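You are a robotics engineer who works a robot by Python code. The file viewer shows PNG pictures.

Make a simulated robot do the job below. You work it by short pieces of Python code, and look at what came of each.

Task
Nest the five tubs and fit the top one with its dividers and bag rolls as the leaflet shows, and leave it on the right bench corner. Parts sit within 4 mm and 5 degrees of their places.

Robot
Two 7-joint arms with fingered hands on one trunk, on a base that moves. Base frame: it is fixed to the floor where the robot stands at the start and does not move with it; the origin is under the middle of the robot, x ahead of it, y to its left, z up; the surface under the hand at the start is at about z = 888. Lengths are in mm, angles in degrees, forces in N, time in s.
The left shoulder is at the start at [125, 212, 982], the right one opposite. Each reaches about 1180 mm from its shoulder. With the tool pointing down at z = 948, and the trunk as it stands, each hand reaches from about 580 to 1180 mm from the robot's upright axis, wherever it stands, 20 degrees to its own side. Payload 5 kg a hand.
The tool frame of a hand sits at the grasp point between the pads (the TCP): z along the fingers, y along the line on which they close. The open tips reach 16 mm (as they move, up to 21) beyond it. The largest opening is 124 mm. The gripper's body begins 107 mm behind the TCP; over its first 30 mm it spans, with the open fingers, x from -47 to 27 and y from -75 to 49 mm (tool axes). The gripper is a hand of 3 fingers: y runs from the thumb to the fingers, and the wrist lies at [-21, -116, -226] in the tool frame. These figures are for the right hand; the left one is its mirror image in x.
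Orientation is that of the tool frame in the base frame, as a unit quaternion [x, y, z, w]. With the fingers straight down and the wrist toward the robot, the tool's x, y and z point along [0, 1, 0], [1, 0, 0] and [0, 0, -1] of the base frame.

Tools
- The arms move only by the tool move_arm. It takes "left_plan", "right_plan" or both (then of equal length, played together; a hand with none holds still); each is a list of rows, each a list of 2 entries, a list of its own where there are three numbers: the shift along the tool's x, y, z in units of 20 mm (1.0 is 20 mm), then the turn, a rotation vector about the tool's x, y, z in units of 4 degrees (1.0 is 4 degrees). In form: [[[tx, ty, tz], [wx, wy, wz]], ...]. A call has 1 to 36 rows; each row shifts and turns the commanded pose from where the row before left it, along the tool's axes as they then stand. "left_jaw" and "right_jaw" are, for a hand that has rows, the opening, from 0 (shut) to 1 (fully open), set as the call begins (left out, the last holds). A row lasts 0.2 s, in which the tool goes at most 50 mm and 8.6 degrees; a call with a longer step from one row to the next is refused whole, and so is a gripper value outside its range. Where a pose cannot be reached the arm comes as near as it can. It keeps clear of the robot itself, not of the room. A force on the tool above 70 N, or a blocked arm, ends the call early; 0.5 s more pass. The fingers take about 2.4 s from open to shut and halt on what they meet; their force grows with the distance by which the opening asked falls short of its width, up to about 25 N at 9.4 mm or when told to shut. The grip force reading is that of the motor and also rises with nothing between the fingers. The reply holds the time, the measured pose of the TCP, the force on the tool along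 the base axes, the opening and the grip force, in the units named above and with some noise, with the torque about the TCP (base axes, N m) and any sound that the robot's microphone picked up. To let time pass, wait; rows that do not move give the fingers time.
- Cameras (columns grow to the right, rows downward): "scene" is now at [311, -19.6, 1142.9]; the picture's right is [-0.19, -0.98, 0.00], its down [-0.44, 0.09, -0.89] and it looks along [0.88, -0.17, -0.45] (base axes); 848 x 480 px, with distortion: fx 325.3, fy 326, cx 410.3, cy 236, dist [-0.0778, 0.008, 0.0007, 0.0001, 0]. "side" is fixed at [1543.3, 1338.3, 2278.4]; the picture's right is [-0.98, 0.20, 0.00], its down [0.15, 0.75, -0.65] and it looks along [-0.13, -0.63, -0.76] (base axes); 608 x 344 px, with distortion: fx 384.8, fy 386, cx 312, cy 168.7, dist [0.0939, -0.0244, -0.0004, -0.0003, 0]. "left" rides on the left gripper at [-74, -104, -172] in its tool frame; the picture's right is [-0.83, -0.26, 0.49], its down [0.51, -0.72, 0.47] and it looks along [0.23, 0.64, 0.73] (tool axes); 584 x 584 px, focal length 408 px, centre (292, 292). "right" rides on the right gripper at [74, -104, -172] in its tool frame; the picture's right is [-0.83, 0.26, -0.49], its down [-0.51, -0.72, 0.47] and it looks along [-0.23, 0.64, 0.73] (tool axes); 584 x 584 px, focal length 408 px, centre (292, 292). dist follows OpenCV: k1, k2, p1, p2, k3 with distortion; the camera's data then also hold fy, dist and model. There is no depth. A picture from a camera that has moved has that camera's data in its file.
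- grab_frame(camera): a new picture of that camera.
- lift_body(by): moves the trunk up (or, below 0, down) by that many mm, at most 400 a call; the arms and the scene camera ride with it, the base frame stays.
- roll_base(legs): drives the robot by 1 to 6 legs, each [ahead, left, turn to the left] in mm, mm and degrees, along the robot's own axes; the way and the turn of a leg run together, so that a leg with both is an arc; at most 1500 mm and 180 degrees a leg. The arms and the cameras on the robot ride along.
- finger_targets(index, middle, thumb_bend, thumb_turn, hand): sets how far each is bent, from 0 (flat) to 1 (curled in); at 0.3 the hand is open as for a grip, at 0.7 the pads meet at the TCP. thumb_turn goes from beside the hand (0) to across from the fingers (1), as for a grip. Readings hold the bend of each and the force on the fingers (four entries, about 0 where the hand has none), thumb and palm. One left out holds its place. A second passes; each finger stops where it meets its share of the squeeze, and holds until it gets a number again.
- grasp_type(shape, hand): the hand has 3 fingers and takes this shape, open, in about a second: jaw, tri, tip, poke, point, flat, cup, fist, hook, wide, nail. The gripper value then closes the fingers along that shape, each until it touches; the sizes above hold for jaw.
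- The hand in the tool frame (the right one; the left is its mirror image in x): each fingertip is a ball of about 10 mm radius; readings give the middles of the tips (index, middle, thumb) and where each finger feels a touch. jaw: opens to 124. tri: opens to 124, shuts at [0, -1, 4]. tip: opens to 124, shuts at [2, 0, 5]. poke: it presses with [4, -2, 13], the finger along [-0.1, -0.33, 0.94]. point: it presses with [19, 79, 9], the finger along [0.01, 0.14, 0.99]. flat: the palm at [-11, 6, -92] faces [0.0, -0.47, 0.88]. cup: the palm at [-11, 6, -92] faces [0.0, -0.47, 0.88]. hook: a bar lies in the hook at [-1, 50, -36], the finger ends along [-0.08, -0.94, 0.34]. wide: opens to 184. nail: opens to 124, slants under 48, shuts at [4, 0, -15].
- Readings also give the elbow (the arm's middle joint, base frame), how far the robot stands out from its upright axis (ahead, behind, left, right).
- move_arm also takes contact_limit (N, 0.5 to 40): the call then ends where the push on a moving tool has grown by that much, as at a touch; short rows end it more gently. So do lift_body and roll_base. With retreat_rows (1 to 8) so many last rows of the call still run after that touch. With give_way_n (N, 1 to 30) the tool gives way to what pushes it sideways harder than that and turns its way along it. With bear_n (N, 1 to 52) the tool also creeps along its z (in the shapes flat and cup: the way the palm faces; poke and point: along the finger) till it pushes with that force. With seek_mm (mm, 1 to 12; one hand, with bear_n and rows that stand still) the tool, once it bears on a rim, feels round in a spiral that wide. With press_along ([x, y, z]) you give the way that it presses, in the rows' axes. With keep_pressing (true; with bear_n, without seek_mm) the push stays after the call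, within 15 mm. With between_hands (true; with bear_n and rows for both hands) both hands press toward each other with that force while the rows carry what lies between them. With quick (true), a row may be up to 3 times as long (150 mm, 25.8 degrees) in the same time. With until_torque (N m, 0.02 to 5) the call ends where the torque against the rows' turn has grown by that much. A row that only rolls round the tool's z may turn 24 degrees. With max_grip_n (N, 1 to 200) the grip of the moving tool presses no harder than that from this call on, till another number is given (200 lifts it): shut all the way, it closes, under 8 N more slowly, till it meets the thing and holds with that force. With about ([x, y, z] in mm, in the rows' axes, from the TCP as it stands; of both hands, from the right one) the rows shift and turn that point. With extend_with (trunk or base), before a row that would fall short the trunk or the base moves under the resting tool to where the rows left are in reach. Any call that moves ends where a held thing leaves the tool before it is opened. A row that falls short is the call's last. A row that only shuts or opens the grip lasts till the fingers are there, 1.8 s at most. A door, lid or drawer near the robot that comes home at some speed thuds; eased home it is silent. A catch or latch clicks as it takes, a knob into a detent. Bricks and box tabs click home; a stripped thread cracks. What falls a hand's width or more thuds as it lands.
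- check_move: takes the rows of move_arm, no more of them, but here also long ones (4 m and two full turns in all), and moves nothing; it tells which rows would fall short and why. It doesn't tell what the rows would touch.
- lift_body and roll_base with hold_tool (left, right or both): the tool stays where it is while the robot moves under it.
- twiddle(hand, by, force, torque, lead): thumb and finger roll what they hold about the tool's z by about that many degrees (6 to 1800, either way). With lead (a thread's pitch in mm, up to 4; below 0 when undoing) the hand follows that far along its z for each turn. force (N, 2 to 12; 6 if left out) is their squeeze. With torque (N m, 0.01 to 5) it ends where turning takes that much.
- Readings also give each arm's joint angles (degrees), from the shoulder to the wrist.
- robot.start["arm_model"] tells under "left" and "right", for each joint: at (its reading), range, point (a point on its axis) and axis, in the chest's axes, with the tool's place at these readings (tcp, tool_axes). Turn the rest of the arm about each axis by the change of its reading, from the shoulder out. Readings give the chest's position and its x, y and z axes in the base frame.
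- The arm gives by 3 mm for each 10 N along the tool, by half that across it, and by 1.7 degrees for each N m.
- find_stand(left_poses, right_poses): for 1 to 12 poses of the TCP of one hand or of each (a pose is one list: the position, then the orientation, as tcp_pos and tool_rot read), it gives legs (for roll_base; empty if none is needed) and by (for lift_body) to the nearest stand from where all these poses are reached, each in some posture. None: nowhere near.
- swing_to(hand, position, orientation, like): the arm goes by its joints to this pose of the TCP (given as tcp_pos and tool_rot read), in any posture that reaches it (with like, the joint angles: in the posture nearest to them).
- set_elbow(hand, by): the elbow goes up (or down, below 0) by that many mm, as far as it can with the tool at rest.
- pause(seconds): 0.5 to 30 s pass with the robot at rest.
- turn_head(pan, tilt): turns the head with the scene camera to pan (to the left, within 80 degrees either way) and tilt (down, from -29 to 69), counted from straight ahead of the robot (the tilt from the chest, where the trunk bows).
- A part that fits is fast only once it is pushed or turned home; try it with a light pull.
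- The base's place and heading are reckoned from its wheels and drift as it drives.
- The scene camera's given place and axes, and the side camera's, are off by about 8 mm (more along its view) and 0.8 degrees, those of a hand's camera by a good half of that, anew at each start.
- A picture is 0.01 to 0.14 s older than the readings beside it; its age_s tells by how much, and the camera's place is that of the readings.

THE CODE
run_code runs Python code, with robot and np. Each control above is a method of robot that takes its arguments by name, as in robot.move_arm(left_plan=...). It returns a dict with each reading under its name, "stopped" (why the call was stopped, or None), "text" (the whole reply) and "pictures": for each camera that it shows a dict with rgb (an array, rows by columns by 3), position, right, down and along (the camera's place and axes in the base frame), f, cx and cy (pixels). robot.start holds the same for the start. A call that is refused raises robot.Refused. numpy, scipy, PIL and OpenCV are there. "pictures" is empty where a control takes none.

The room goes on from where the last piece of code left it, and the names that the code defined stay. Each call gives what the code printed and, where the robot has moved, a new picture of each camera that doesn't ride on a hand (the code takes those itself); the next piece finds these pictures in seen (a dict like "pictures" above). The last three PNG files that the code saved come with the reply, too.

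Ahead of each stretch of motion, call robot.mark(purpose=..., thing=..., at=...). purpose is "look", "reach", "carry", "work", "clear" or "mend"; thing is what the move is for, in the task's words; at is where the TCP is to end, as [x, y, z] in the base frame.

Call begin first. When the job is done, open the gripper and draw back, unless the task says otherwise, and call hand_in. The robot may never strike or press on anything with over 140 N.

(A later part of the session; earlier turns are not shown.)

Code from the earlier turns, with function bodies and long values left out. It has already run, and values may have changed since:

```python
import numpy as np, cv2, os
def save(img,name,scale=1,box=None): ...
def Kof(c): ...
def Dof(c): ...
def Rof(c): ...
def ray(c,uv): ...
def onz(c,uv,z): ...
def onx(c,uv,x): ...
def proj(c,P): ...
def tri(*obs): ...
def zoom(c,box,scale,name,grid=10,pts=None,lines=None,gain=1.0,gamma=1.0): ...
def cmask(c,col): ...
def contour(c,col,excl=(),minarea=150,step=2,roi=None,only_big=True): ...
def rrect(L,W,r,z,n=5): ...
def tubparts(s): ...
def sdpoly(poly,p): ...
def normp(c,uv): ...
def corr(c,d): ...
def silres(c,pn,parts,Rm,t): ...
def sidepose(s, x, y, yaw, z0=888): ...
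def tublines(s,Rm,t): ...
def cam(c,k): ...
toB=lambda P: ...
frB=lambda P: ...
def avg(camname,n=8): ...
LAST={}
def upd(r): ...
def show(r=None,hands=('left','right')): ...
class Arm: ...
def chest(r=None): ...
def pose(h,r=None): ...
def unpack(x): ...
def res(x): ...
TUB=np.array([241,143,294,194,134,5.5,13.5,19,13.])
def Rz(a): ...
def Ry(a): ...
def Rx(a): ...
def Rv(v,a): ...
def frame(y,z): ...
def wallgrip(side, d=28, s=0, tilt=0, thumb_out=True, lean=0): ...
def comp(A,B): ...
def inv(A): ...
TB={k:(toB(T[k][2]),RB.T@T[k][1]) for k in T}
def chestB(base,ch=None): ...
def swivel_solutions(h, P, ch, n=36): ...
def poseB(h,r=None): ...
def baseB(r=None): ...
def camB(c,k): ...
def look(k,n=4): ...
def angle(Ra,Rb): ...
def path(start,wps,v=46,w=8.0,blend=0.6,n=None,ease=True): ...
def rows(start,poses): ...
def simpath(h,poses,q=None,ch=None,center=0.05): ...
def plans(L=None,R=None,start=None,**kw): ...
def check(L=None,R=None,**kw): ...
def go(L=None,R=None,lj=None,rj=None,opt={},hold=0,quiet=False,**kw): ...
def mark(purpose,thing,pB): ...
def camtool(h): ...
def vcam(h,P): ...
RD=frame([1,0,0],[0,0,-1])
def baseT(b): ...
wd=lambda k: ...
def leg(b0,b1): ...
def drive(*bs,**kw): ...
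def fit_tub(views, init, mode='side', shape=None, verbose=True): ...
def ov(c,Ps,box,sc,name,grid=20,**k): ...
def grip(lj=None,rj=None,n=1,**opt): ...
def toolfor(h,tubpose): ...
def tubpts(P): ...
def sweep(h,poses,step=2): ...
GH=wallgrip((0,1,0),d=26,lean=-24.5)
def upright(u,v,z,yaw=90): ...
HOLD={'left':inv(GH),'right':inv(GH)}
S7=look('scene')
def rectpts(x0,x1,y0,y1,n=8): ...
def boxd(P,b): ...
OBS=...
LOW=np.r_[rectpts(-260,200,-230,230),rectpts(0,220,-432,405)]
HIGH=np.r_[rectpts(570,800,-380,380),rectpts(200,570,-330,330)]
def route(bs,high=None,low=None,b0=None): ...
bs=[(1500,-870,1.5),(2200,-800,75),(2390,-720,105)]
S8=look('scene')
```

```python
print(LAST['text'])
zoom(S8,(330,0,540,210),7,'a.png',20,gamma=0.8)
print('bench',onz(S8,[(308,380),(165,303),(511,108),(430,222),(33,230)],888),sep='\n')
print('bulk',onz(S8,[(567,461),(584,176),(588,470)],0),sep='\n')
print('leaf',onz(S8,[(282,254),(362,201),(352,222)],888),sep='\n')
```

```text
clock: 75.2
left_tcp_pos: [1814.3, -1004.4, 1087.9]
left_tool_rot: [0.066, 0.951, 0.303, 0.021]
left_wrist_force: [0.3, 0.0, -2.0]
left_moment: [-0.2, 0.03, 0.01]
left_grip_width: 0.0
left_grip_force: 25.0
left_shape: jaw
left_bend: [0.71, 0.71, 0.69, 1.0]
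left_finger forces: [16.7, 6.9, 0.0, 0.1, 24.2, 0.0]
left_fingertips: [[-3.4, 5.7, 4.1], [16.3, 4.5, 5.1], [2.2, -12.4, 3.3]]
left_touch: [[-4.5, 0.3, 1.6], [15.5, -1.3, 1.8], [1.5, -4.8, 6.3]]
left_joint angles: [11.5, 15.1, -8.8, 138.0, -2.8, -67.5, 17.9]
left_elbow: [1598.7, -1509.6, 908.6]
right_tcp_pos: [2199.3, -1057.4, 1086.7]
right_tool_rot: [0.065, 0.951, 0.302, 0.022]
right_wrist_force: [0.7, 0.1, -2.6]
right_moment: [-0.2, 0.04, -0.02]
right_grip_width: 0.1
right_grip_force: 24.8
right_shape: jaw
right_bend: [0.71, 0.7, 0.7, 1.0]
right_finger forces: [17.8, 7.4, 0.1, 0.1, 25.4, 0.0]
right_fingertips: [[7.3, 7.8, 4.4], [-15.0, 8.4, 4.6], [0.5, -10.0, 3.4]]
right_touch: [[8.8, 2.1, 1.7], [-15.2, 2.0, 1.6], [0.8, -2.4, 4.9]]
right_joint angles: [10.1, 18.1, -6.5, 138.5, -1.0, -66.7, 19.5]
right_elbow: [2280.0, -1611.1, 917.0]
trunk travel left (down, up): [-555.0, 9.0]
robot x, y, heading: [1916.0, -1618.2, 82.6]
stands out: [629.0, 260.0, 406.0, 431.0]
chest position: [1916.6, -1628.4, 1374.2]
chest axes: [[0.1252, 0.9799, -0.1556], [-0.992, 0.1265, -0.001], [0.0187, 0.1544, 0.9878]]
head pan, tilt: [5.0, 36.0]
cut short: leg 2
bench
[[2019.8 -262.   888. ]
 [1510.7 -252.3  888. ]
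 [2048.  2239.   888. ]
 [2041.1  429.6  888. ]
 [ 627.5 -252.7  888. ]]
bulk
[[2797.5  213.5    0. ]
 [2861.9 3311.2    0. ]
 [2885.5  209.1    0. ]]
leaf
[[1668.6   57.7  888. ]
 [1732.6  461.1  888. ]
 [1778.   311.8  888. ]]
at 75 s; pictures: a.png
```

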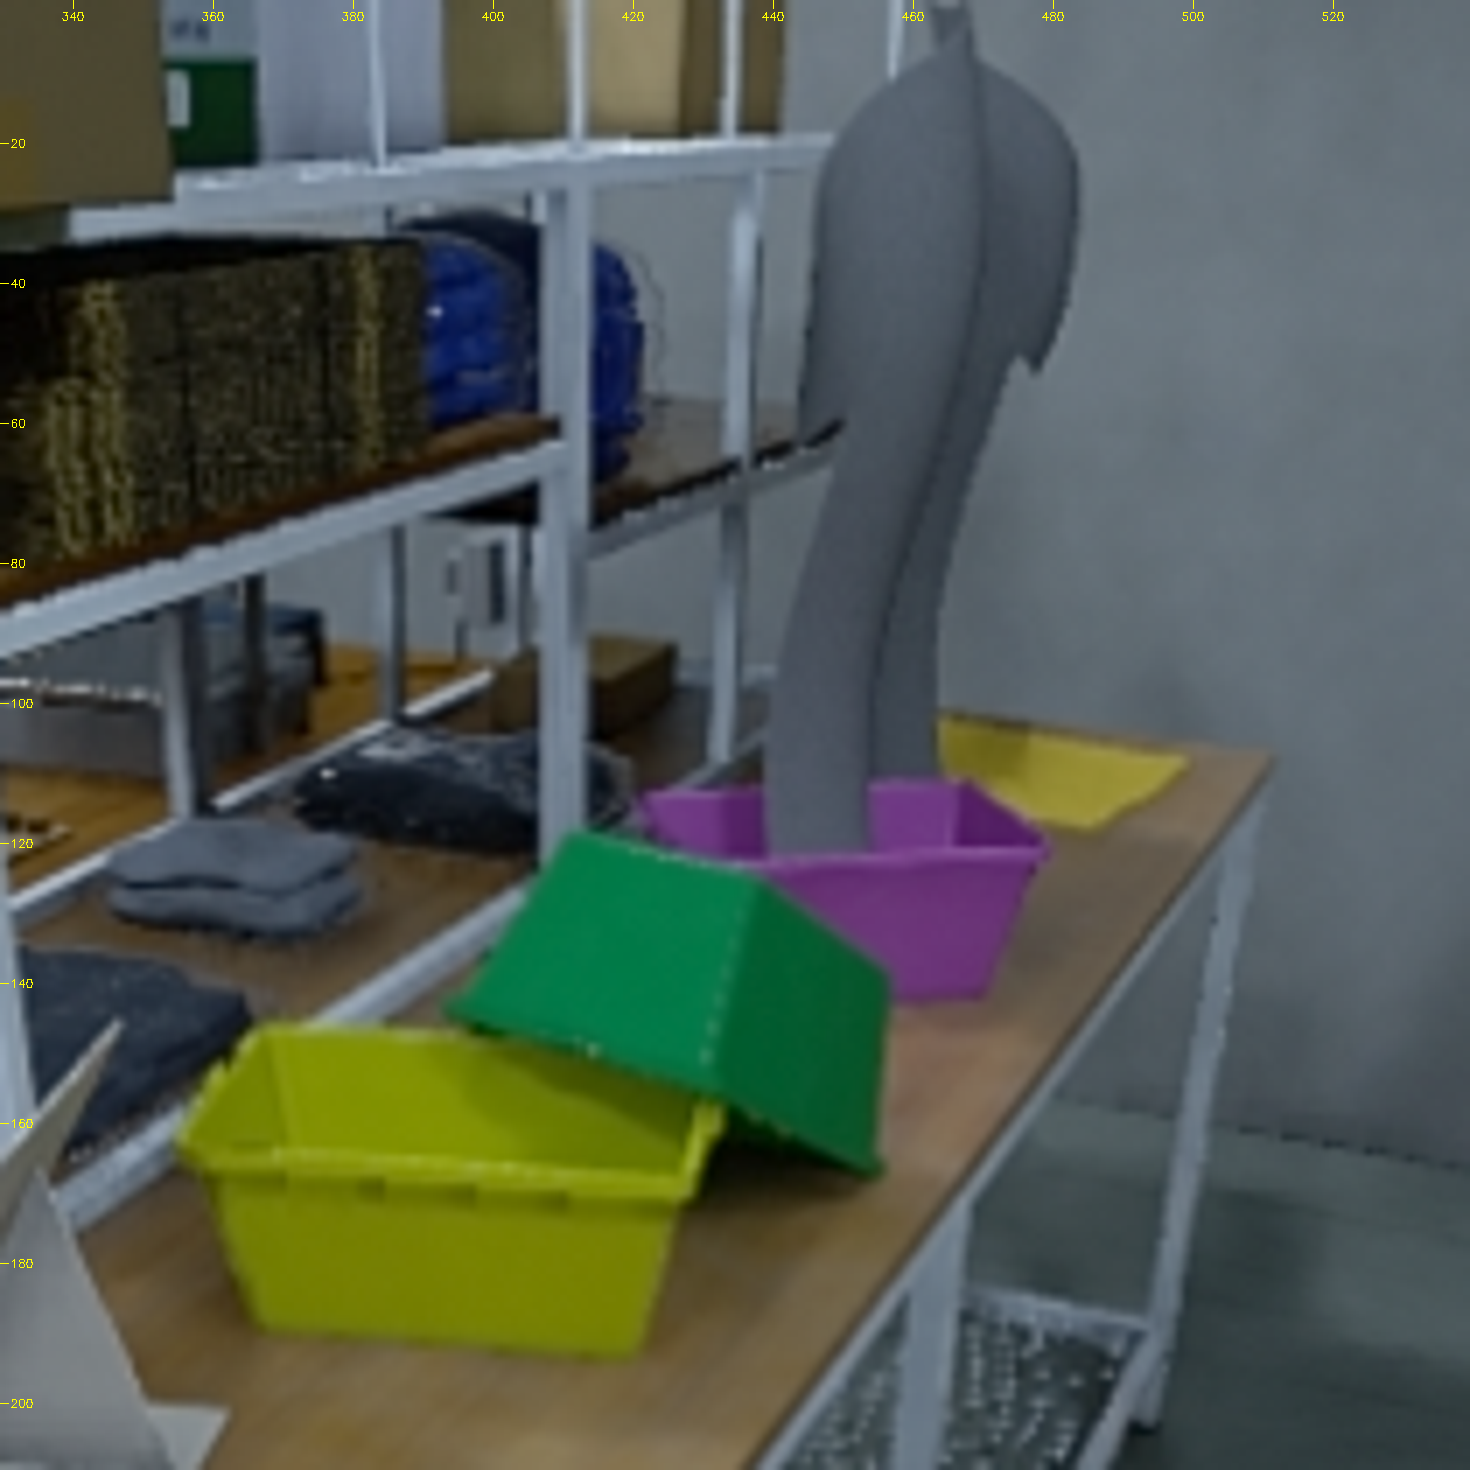

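```python
print(onz(S8,[(367,189),(421,193),(468,142)],888),onz(S8,[(355,163),(428,169),(431,153),(367,146),(479,121),(467,111),(421,113)],1022),onz(S8,[(455,167)],888),sep='\n')
TB['olive']=fit_tub([(S8,contour(S8,'olive',[(392,140,436,160)],roi=(345,135,445,205),step=1))],[1830,650,10],'up')
TB['mag']=fit_tub([(S8,contour(S8,'mag',[(436,105,457,123),(400,117,457,150)],roi=(410,100,490,150),step=1,minarea=30,only_big=False))],[1830,1330,15],'up')
g0=(np.array([1880,830,1080.]),Rz(75)@Ry(27)@Rx(180))
TB['green']=fit_tub([(S8,contour(S8,'green',[(392,145,456,175)],roi=(380,110,470,180),step=1))],g0,'free')
for k in('olive','mag','green'): print(k,TB[k][0],TB[k][1].round(2).tolist(),tubpts(TB[k]).min(0),tubpts(TB[k]).max(0))
ov(S8,[TB[k] for k in('olive','mag','green')],(330,90,520,210),8,'a.png')
```

```text
[[1699.2  560.3  888. ]
 [1926.9  622.8  888. ]
 [1943.4 1317.6  888. ]]
[[1678.6  517.4 1022. ]
 [1968.4  583.9 1022. ]
 [1920.8  743.7 1022. ]
 [1627.4  703.3 1022. ]
 [1996.3 1303.6 1022. ]
 [1880.  1476.5 1022. ]
 [1644.8 1310.5 1022. ]]
[1979.4  941.7  888. ]
fit [1796.6  647.9   15.8] med res 0.47 n 159
fit [1818.1 1312.5   33. ] med res 0.28 n 80
fit [11.8 39.4  6.9 -2.   6.2  5.1] med res 0.27 n 79
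olive [1796.6  647.9  888. ] [[0.96, -0.27, 0.0], [0.27, 0.96, 0.0], [0.0, 0.0, 1.0]] [1626.6  512.3  888. ] [1966.7  783.4 1022. ]
mag [1818.1 1312.5  888. ] [[0.84, -0.55, 0.0], [0.55, 0.84, 0.0], [0.0, 0.0, 1.0]] [1642. 1151.  888.] [1994.2 1473.9 1022. ]
green [1891.8  869.4 1086.9] [[0.1, 0.98, -0.17], [0.86, -0.17, -0.48], [-0.5, -0.1, -0.86]] [1754.8  659.8  887.9] [1985.2  981.7 1152.1]
at 75 s; pictures: a.png
```

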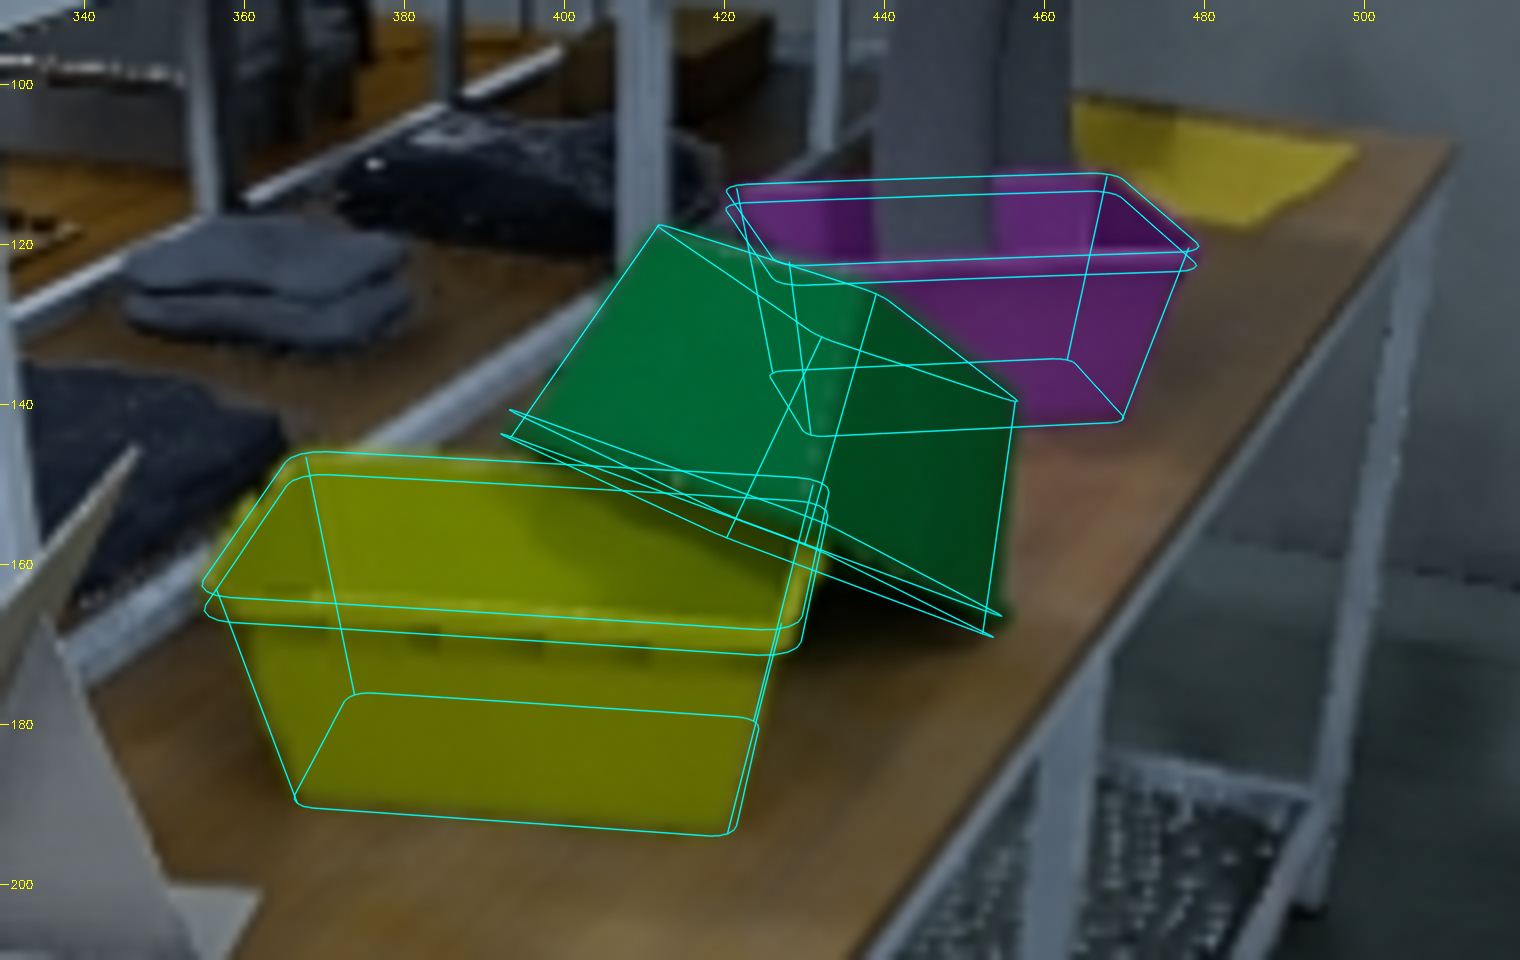

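```python
OBS={'bench':(600,2025,-262,2240),'rack':(1080,1512,-255,2200),'leaf':(1580,1755,55,460),'wall':(-2000,5000,-3000,-1490),'bulk1':(3000,3600,-560,213),'bulk2':(2797,3600,213,3300)}
for bs in([(2580,-330,179.5)],[(2570,-600,150),(2580,-320,179.5)],[(2590,-560,179.5),(2570,-300,179.5)]):
    route(bs); print()
```

```text
(2580, -330, 179.5) [  62. -365.   72.] {'bench': 264, 'rack': 179, 'leaf': 28, 'bulk1': 94, 'bulk2': 216}

(2570, -600, 150) [ -61. -141.   42.] {'bench': 264, 'rack': 186, 'leaf': 80, 'bulk1': 90, 'bulk2': 238}
(2580, -320, 179.5) [  65. -276.   30.] {'bench': 336, 'rack': 269, 'leaf': 28, 'bulk1': 85, 'bulk2': 225}

(2590, -560, 179.5) [ -91. -174.   72.] {'bench': 264, 'rack': 166, 'leaf': 80, 'bulk1': 120, 'bulk2': 238}
(2570, -300, 179.5) [  22. -260.    0.] {'bench': 326, 'rack': 259, 'leaf': 18, 'bulk1': 148, 'bulk2': 237}
at 75 s; pictures: none, as the robot has not moved
```

```python
mark('carry','blue tub',[1995,-330,1087])
r=drive(np.array([2590,-540,179.5]))
S9=look('scene')
zoom(S9,(0,0,848,480),2,'a.png',50,gamma=0.75)
```

```text
stopped: None | clock 79.0 | base [2114.5, -1601.1, 151.7] | out [629.0, 260.0, 405.0, 432.0] | trunk [-555.0, 9.0]
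left tcpB [1988.8 -690.6 1089.8] F [-0.7, 0.5, -0.6] M [-0.13, -0.19, 0.01] w 0.0 gf 24.8 ff [16.5, 7.1, 0.1, 0.0, 23.7, 0.1] q [11.5, 15.1, -8.8, 138.0, -2.8, -67.5, 17.9]
right tcpB [2014.4 -303.1 1086. ] F [0.7, 0.6, -2.1] M [-0.12, -0.19, 0.04] w 0.1 gf 24.6 ff [17.5, 7.2, 0.1, 0.1, 25.0, 0.1] q [10.1, 18.1, -6.5, 138.5, -1.0, -66.6, 19.5]
left_touch: [[-4.2, -0.3, 0.9], [15.9, 0.0, 1.7], [2.1, -4.3, 5.4]]
right_touch: [[8.0, 2.0, 1.9], [-14.8, 2.1, 1.8], [0.3, -3.2, 5.8]]
baseB [2596.8 -539.9  177.1] asked [2590.  -540.   179.5]
at 79 s; pictures: scene, side, a.png
```

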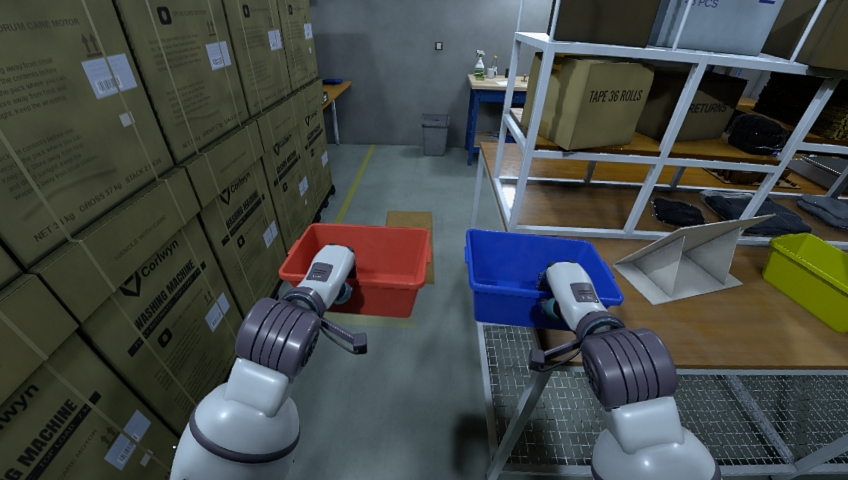

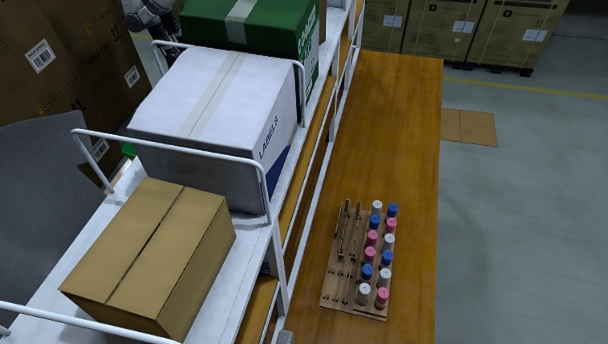

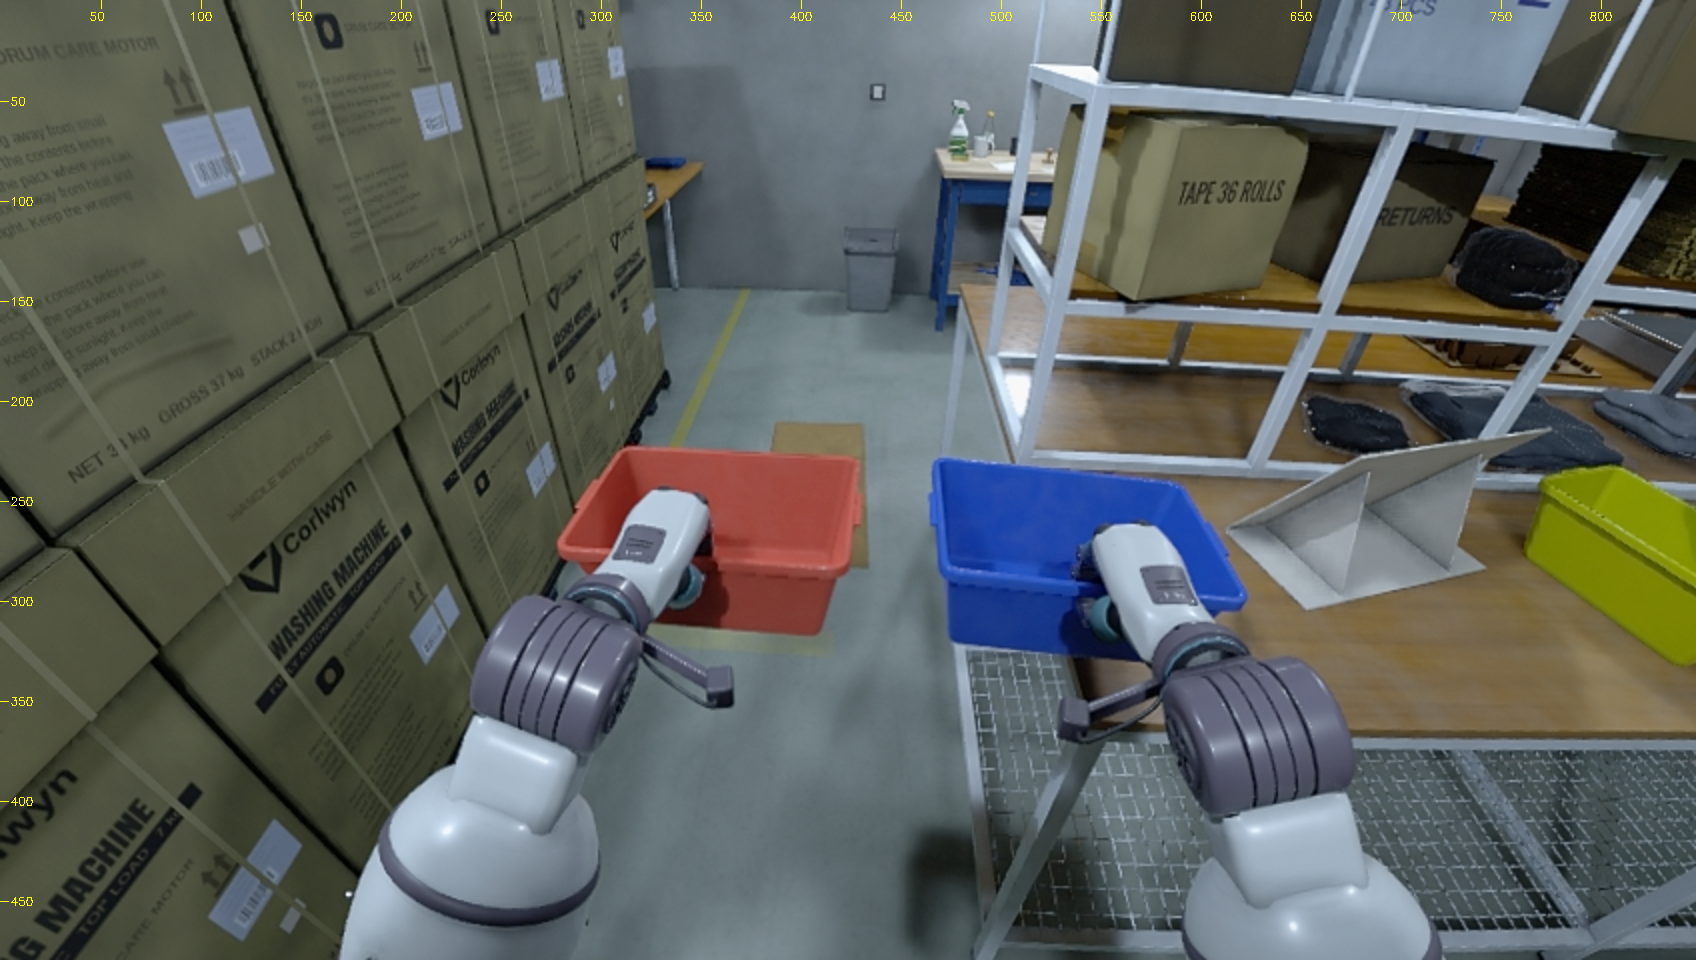

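```python
print('edge',onz(S9,[(549,363),(700,367),(846,366),(536,330),(508,231),(480,143)],888),sep='\n')
print('plate',onz(S9,[(614,264),(654,305),(742,283)],890),sep='\n')
print('top',tri((S9,(683,228)),(S8,(311,198)))[0],tri((S9,(775,214)),(S8,(346,146))))
print('olive',fit_tub([(S9,contour(S9,'olive',roi=(750,220,848,340)))],[1800,650,15],'up')[0])
zoom(S9,(500,200,848,400),5,'a.png',20)
```

```text
edge
[[2028.9 -243.7  888. ]
 [2038.7  122.7  888. ]
 [2044.3  531.8  888. ]
 [1935.  -250.2  888. ]
 [1499.9 -236.2  888. ]
 [ 604.3 -218.1  888. ]]
plate
[[1669.7   74.1  890. ]
 [1843.9  111.7  890. ]
 [1747.2  466.7  890. ]]
top [1903.7   -4.1 1186.5] (array([1467. ,  775.3,  979.2]), [array([-2. ,  0.8]), array([ 0.6, -1.1])])
fit [1812.1  657.2   14.9] med res 0.52 n 104
olive [1812.1  657.2  888. ]
at 79 s; pictures: a.png
```

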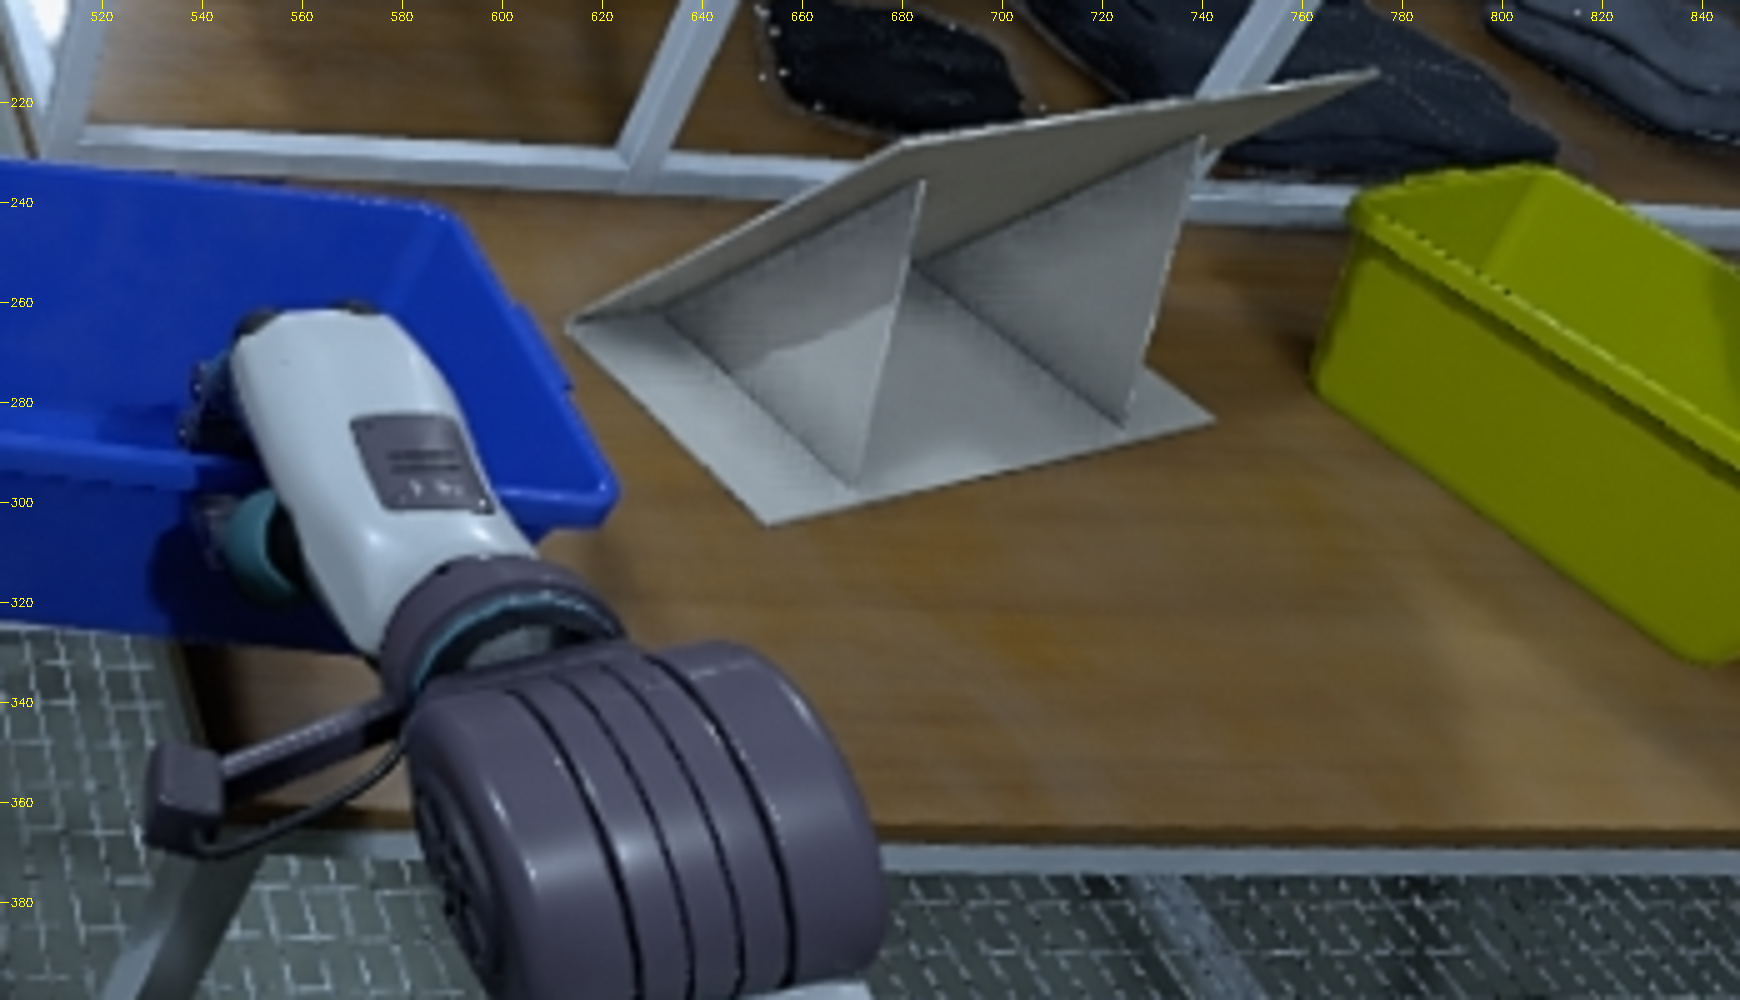

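```python
print(onz(S9,[(679,228),(775,214)],1145))
mark('carry','blue tub',[1995,-82,1087])
r=drive(np.array([2590,-295,179.0]))
S10=look('scene'); R10=look('right')
def handbox(c,h,r=22):
    p,R=poseB(h); P=np.array([[x,y,z] for x in(-35,35) for y,z in((-30,15),(30,15),(55,-100),(-90,-100),(-150,-200))])@R.T+p
    q=proj(c,P); return (q[:,0].min(),q[:,1].min(),q[:,0].max(),q[:,1].max())
def held(h,col,S=None,Hc=None,init=None):
    S=S or look('scene'); Hc=Hc or look(h); P=init or comp(poseB(h),HOLD[h])
    ex=[(265,270,560,480)] if h=='right' else [(24,270,319,480)]
    v=[]
    for c,e in((Hc,ex),(S,[handbox(S,h)])):
        p=contour(c,col,e,only_big=False); pr=silres(c,normp(c,p),tubparts(TUB),P[1],P[0]); v.append((c,p[np.abs(pr)<(45 if c is Hc else 14)]))
    P=fit_tub(v,P,'free'); HOLD[h]=comp(inv(poseB(h)),P)
    print(col,'origin',P[0],'up',P[1][:,2].round(3),'yaw',np.degrees(np.arctan2(P[1][1,0],P[1][0,0])).round(1),'grip in tub',inv(HOLD[h])[0]); return P
Pb=held('right','blue',S10,R10)
ov(S10,[Pb],(400,170,800,420),4,'a.png'); ov(R10,[Pb],(0,0,584,584),1.5,'b.png',50)
print('plate',onz(S10,[(614,264)],890))
```

```text
[[1837.3   60.6 1145. ]
 [1750.6  402.6 1145. ]]
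stopped: None | clock 82.2 | base [2212.9, -1372.9, 153.8] | out [631.0, 260.0, 404.0, 432.0] | trunk [-555.0, 9.0]
left tcpB [1987.4 -462.  1088.4] F [0.6, -0.7, -2.7] M [-0.11, -0.15, -0.03] w 0.0 gf 25.2 ff [12.8, 8.5, 0.1, 0.1, 21.3, 0.0] q [11.5, 15.1, -8.8, 138.0, -2.8, -67.5, 17.9]
right tcpB [1997.2  -72.2 1085.8] F [-0.3, -0.6, -2.3] M [-0.09, -0.2, 0.03] w 0.1 gf 25.0 ff [16.4, 7.6, 0.0, 0.0, 24.2, 0.0] q [10.1, 18.1, -6.5, 138.5, -1.0, -66.6, 19.5]
left_touch: [[-9.0, 1.1, 0.1], [19.4, 0.9, 1.0], [3.8, -3.9, 6.2]]
right_touch: [[9.1, 3.0, 2.6], [-15.8, 1.6, 1.8], [1.0, -3.9, 6.1]]
baseB [2587.8 -291.5  179.2] asked [2590. -295.  179.]
fit [ 9.4 -7.7 -2.6 -3.  -1.8  2.2] med res 0.99 n 788
blue origin [1912.6  -77.4  971.8] up [-0.   0.1  1. ] yaw -89.3 grip in tub [  1.7  88.  111.5]
plate [1640.9  289.6  890. ]
at 82 s; pictures: scene, side, a.png, b.png
```

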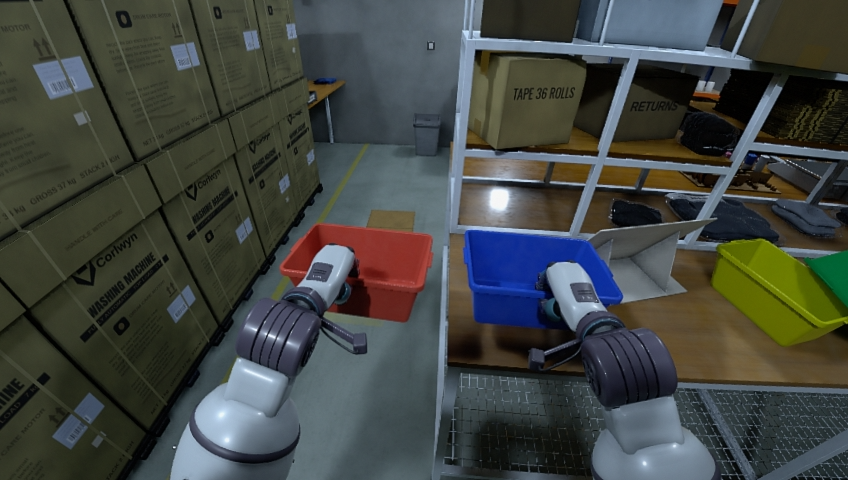

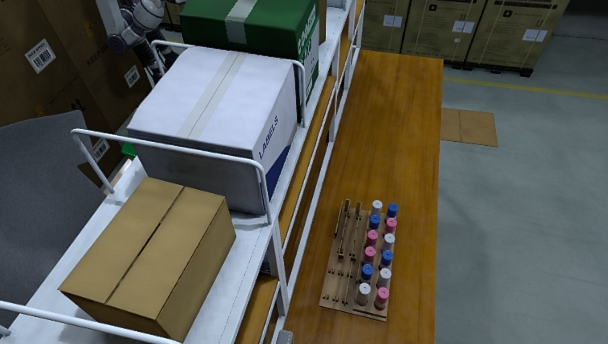

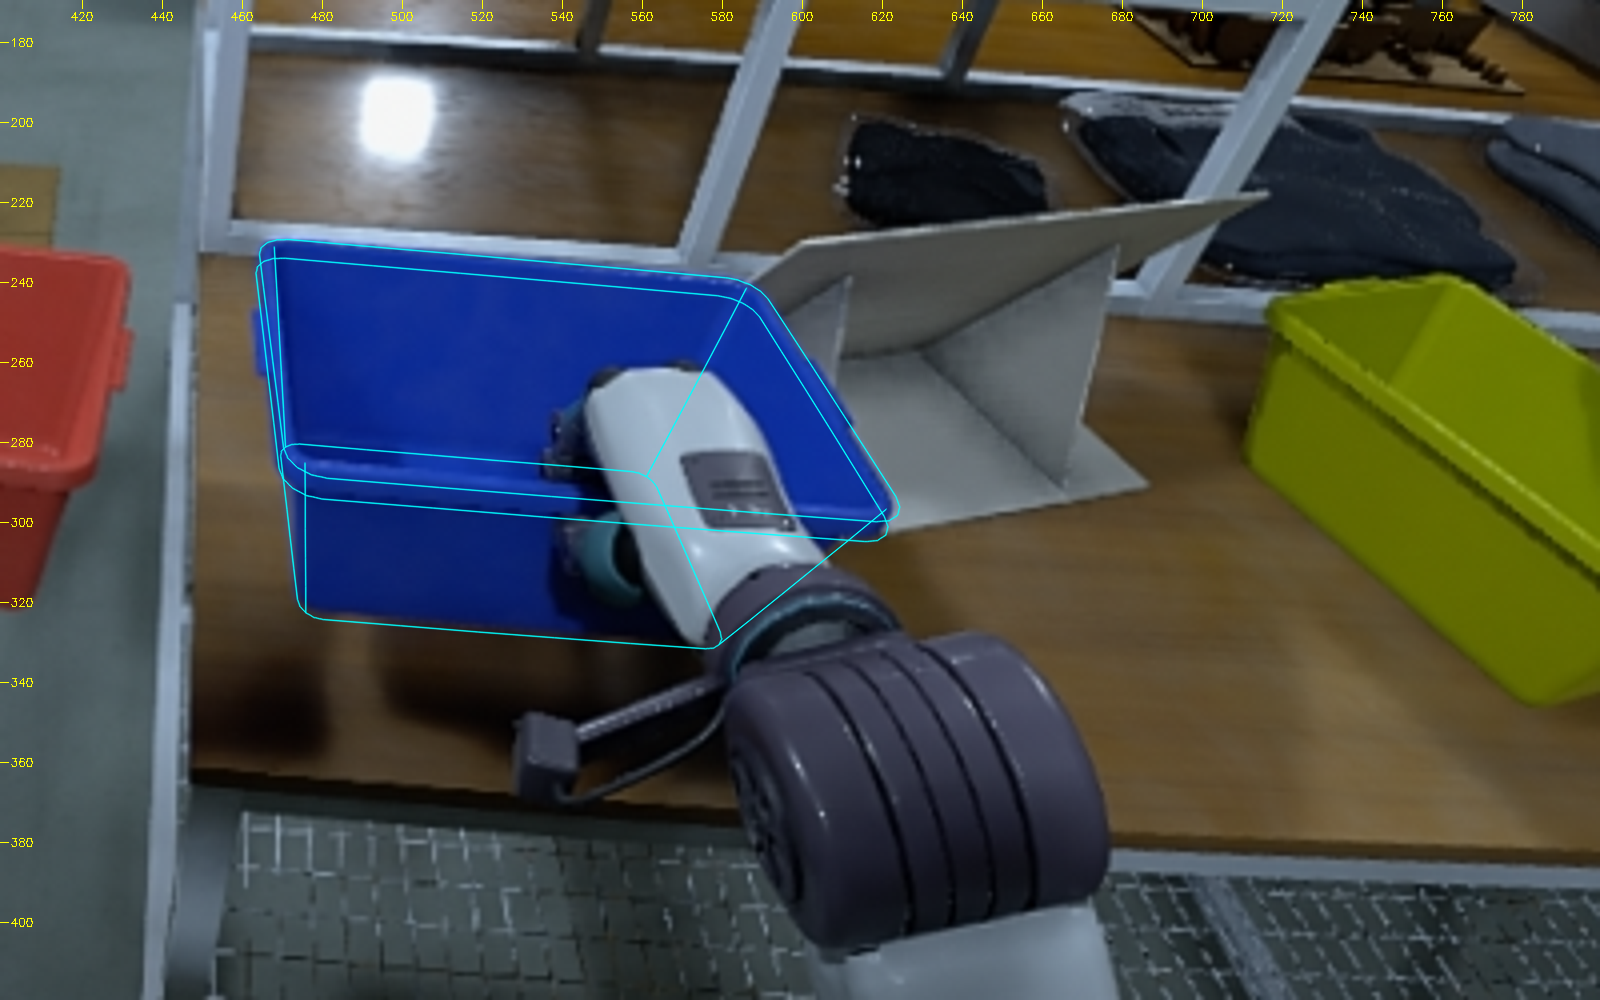

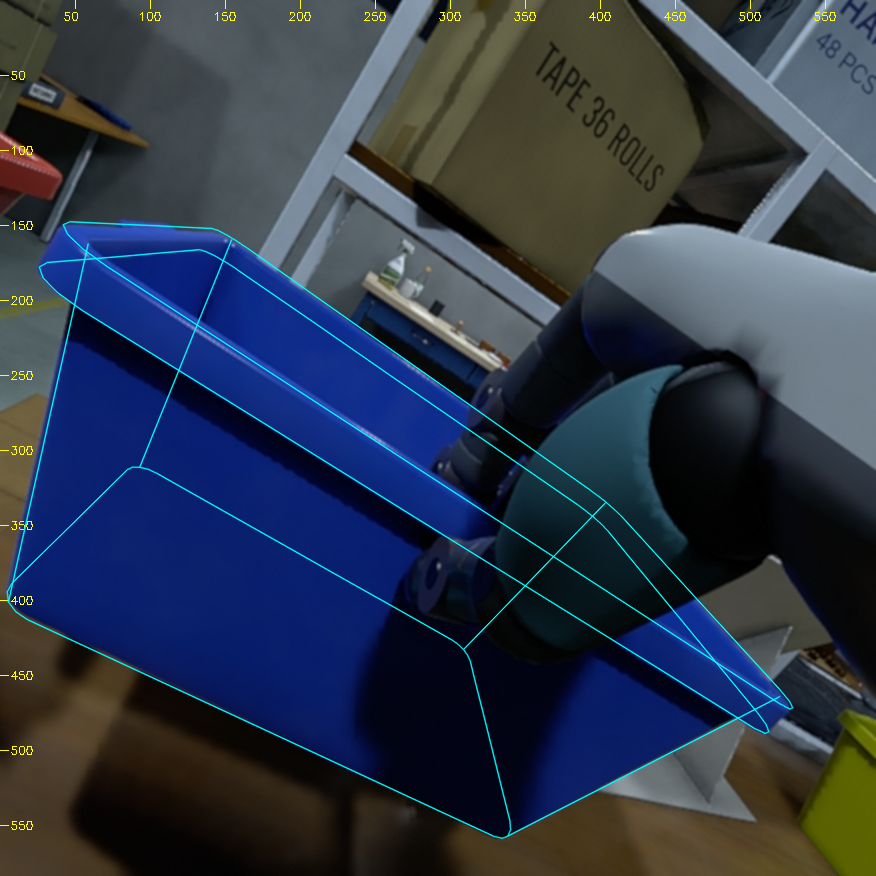

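```python
print('leaf top',tri((S9,(679,228)),(S10,(600,229.5))),'corner',onz(S10,[(447,362),(846,382)],888))
tgt=upright(1910,-80,888,-91)
Pd=toolfor('right',tgt); 
mark('carry','blue tub',Pd[0])
r=go(R=[(Pd[0]+[0,0,10],Pd[1])],v=30,quiet=True)
r=go(R=[(Pd[0]+[0,0,-5],Pd[1])],v=4,blend=0,opt=dict(contact_limit=3),hold=0)
```

```text
leaf top (array([1786.1,  110.1, 1112.6]), [array([ 0. , -0.3]), array([-0. ,  0.3])]) corner [[2024.3 -249.7  888. ]
 [2042.3  715.   888. ]]
stopped: stopped in row 4 (right hand): the force on the tool changed by as much as was asked; the commanded pose now lies on the row's line, as far along as the tool got | clock 85.0 | base [2212.9, -1372.8, 153.8] | out [631.0, 260.0, 405.0, 396.0] | trunk [-555.0, 9.0]
right tcpB [1997.4  -82.3 1002.9] F [0.0, -0.1, -1.6] M [-0.11, -0.17, 0.03] w 0.1 gf 24.7 ff [15.0, 8.2, 0.1, 0.0, 23.6, 0.0] q [2.0, 14.1, -8.8, 132.5, -12.2, -52.3, 20.7]
left_touch: [[-8.7, 0.3, 1.4], [16.7, 1.1, 1.2], [1.6, -5.0, 5.9]]
right_touch: [[9.0, 1.6, 1.9], [-15.8, 2.1, 2.0], [1.1, -2.1, 5.8]]
right joints allow a turn about the tool's z of: [10.0, -300.0]
stopped in row 4 (right hand): the force on the tool changed by as much as was asked; the commanded pose now lies on the row's line, as far along as the tool got
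right 4 rows, err [-0.5  0.9  8.4] 0.2
at 85 s; pictures: scene, side
```

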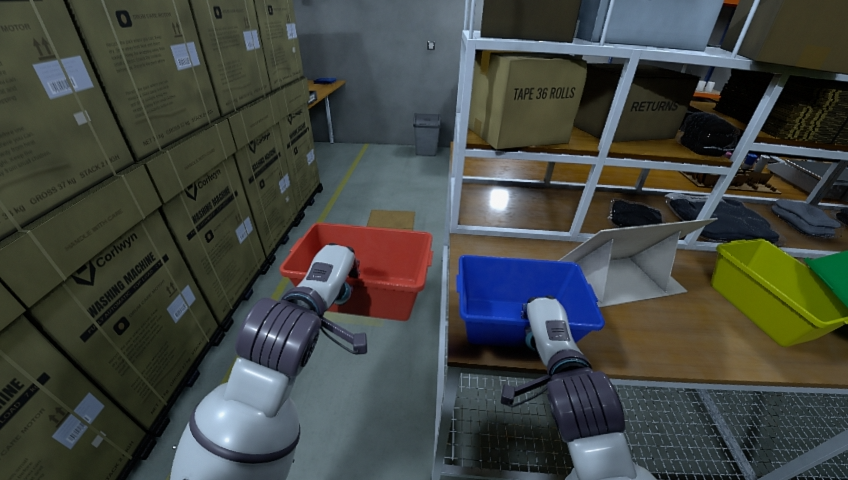

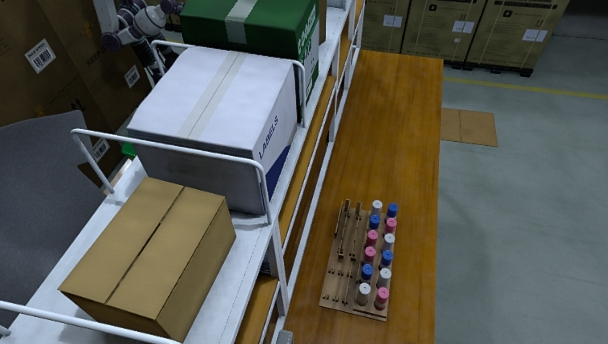

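```python
PR=poseB('right'); RF=Rz(180)@RD   # fingers down, facing the far bench
WR=[(PR[0]+[6,0,55],PR[1],0.7),(np.array([2020,130,1150.]),PR[1]),(np.array([2010,260,1230.]),Ry(15)@RF)]
Pa=comp(upright(1910,-80,1050,-91),GH); PL=poseB('left')
WL=[(PL[0]+[0,10,45],PL[1],0.25),(PL[0]+[0,120,75],PL[1],0.8),Pa]
PP=check(L=WL,R=WR,v=40,w=6.5)
for a,b in zip(PP['left'],PP['right']): print(a[0],b[0],tubpts(comp(a,HOLD['left'])).min(0)[2].round(),tubpts(comp(a,HOLD['left'])).max(0)[1].round())
```

```text
16 rows: every row is in reach
left fingertips at the last pose, as now bent (base frame): [[1773.0, -922.0, 1163.0], [1761.0, -945.0, 1162.0], [1781.0, -938.0, 1154.0]]
right fingertips at the last pose, as now bent (base frame): [[1917.0, -634.0, 1228.0], [1927.0, -611.0, 1227.0], [1935.0, -633.0, 1225.0]]
[1987.2 -460.8 1092.8] [1998.6  -82.3 1013.7] 981.0 -303.0
[1987.2 -458.8 1101.9] [2000.6  -82.1 1032.6] 990.0 -301.0
[1987.2 -456.6 1111.4] [2003.   -76.4 1052.5] 1000.0 -299.0
[1987.2 -454.5 1121. ] [2005.3  -57.1 1068.1] 1009.0 -297.0
[1987.2 -448.8 1130.4] [2007.5  -29.1 1081. ] 1018.0 -291.0
[1987.2 -427.8 1139. ] [2009.8   -0.2 1093.5] 1027.0 -270.0
[1987.2 -398.1 1147.3] [2012.1   28.8 1106.1] 1035.0 -241.0
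[1987.2 -367.8 1155.4] [2014.3   57.7 1118.6] 1044.0 -210.0
[1987.9 -335.  1161.3] [2016.6   86.7 1131.2] 1049.0 -178.0
[1990.  -297.2 1162.4] [2018.5  115.4 1144.1] 1051.0 -140.0
[1992.5 -258.  1162.3] [2018.6  143.2 1158.6] 1050.0 -101.0
[1995.  -218.7 1162.2] [2016.9  170.1 1174.7] 1050.0 -62.0
[1997.4 -179.5 1162. ] [2014.9  196.8 1191.1] 1050.0 -23.0
[1999.9 -140.3 1161.9] [2012.8  223.5 1207.5] 1050.0 16.0
[2002.3 -103.1 1161.8] [2011.   246.7 1221.8] 1050.0 53.0
[2003.6  -81.6 1161.7] [2010.  260. 1230.] 1050.0 74.0
at 85 s; pictures: scene, side
```

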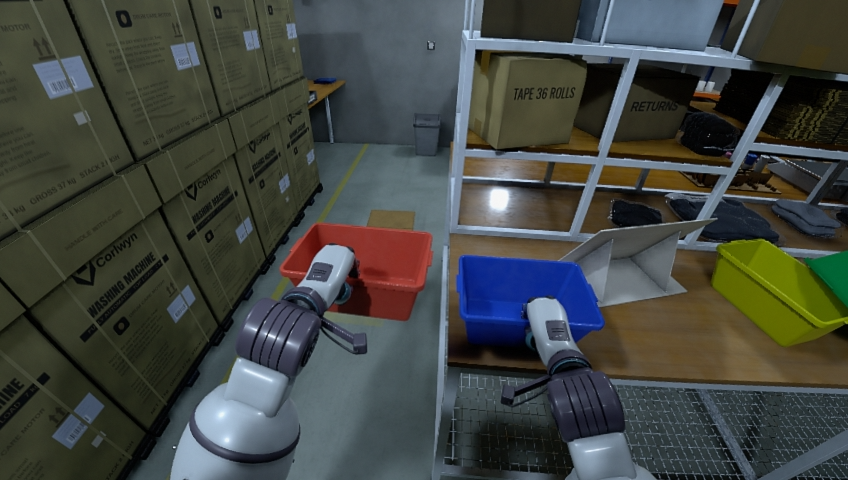

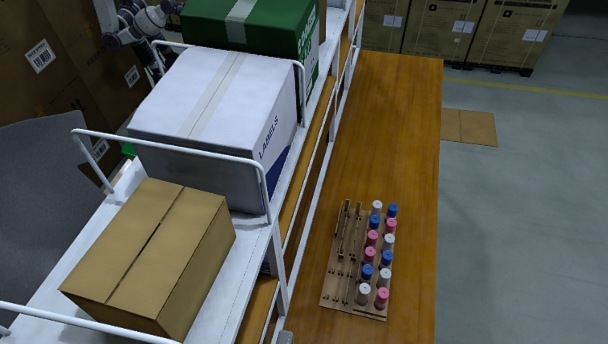

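```python
mark('clear','blue tub',WR[-1][0])
r=grip(rj=0.42)
WL=[(PL[0]+[0,10,55],PL[1],0.3),(PL[0]+[0,120,80],PL[1],0.8),Pa]
mark('carry','red tub',Pa[0])
r=go(L=WL,R=WR,v=40,w=6.5)
S11=look('scene'); L11=look('left')
Pr=held('left','red',S11,L11)
pb=contour(S11,'blue',only_big=False,minarea=20); pl=contour(L11,'blue',only_big=False,minarea=50)
zoom(S11,(400,130,720,380),5,'a.png',20,pts=pb,lines=[proj(S11,L) for P in (Pr,tgt) for L in tublines(TUB,P[1],P[0])]); ov(L11,[Pr,tgt],(0,0,584,584),1.8,'b.png',50)
```

```text
stopped: None | clock 87.0 | base [2212.9, -1372.9, 153.8] | out [644.0, 260.0, 405.0, 396.0] | trunk [-555.0, 9.0]
right tcpB [1997.5  -83.5 1002.3] F [0.7, 0.5, -0.4] M [-0.02, -0.02, 0.01] w 51.1 gf 0.0 ff [0.1, 0.1, 0.0, 0.0, 0.1, 0.1] q [1.9, 14.1, -8.7, 132.5, -12.2, -52.3, 20.7]
left_mean force: [0.07, -0.02, -2.44]
left_touch: [[-6.8, 1.7, 0.9], [14.9, -0.7, 1.6], [-1.2, -5.3, 6.3]]
right_mean force: [0.05, 0.07, -0.15]
right joints allow a turn about the tool's z of: [10.0, -300.0]
right tips [[9.1, 34.7, 5.3], [-15.1, 35.1, 5.7], [0.7, -37.1, 3.1]] bend [0.54, 0.53, 0.54, 1.0]
stopped: None | clock 91.4 | base [2212.9, -1372.9, 153.8] | out [654.0, 260.0, 287.0, 724.0] | trunk [-555.0, 9.0]
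left tcpB [2004.5  -84.5 1162. ] F [-1.2, -0.9, -1.8] M [-0.13, -0.18, 0.01] w 0.0 gf 25.4 ff [15.7, 7.4, 0.0, 0.1, 23.8, 0.1] q [45.5, -2.0, -58.9, 118.9, -31.2, -98.3, 47.8]
right tcpB [2012.4  258.1 1229.7] F [0.7, -0.2, -0.2] M [0.0, -0.02, 0.0] w 51.0 gf 0.0 ff [0.0, 0.0, 0.1, 0.0, 0.0, 0.1] q [14.3, 60.9, 23.8, 117.8, 60.3, -77.2, 13.2]
left_touch: [[-8.2, 0.1, 2.1], [14.4, -0.6, 2.2], [-1.3, -5.0, 6.3]]
left joints allow a turn about the tool's z of: [290.0, -60.0]
right joints allow a turn about the tool's z of: [80.0, -190.0]
left 16 rows, err [ 0.9 -2.9  0.3] 0.2
right 16 rows, err [ 2.4 -1.9 -0.3] 0.1
fit [ 1.3  6.2 -5.1  3.9 -1.1  1.3] med res 1.09 n 785
red origin [1912.2  -76.2 1045.2] up [-0.  -0.1  1. ] yaw -89.9 grip in tub [  0.5  94.4 115.4]
at 91 s; pictures: scene, side, a.png, b.png
```

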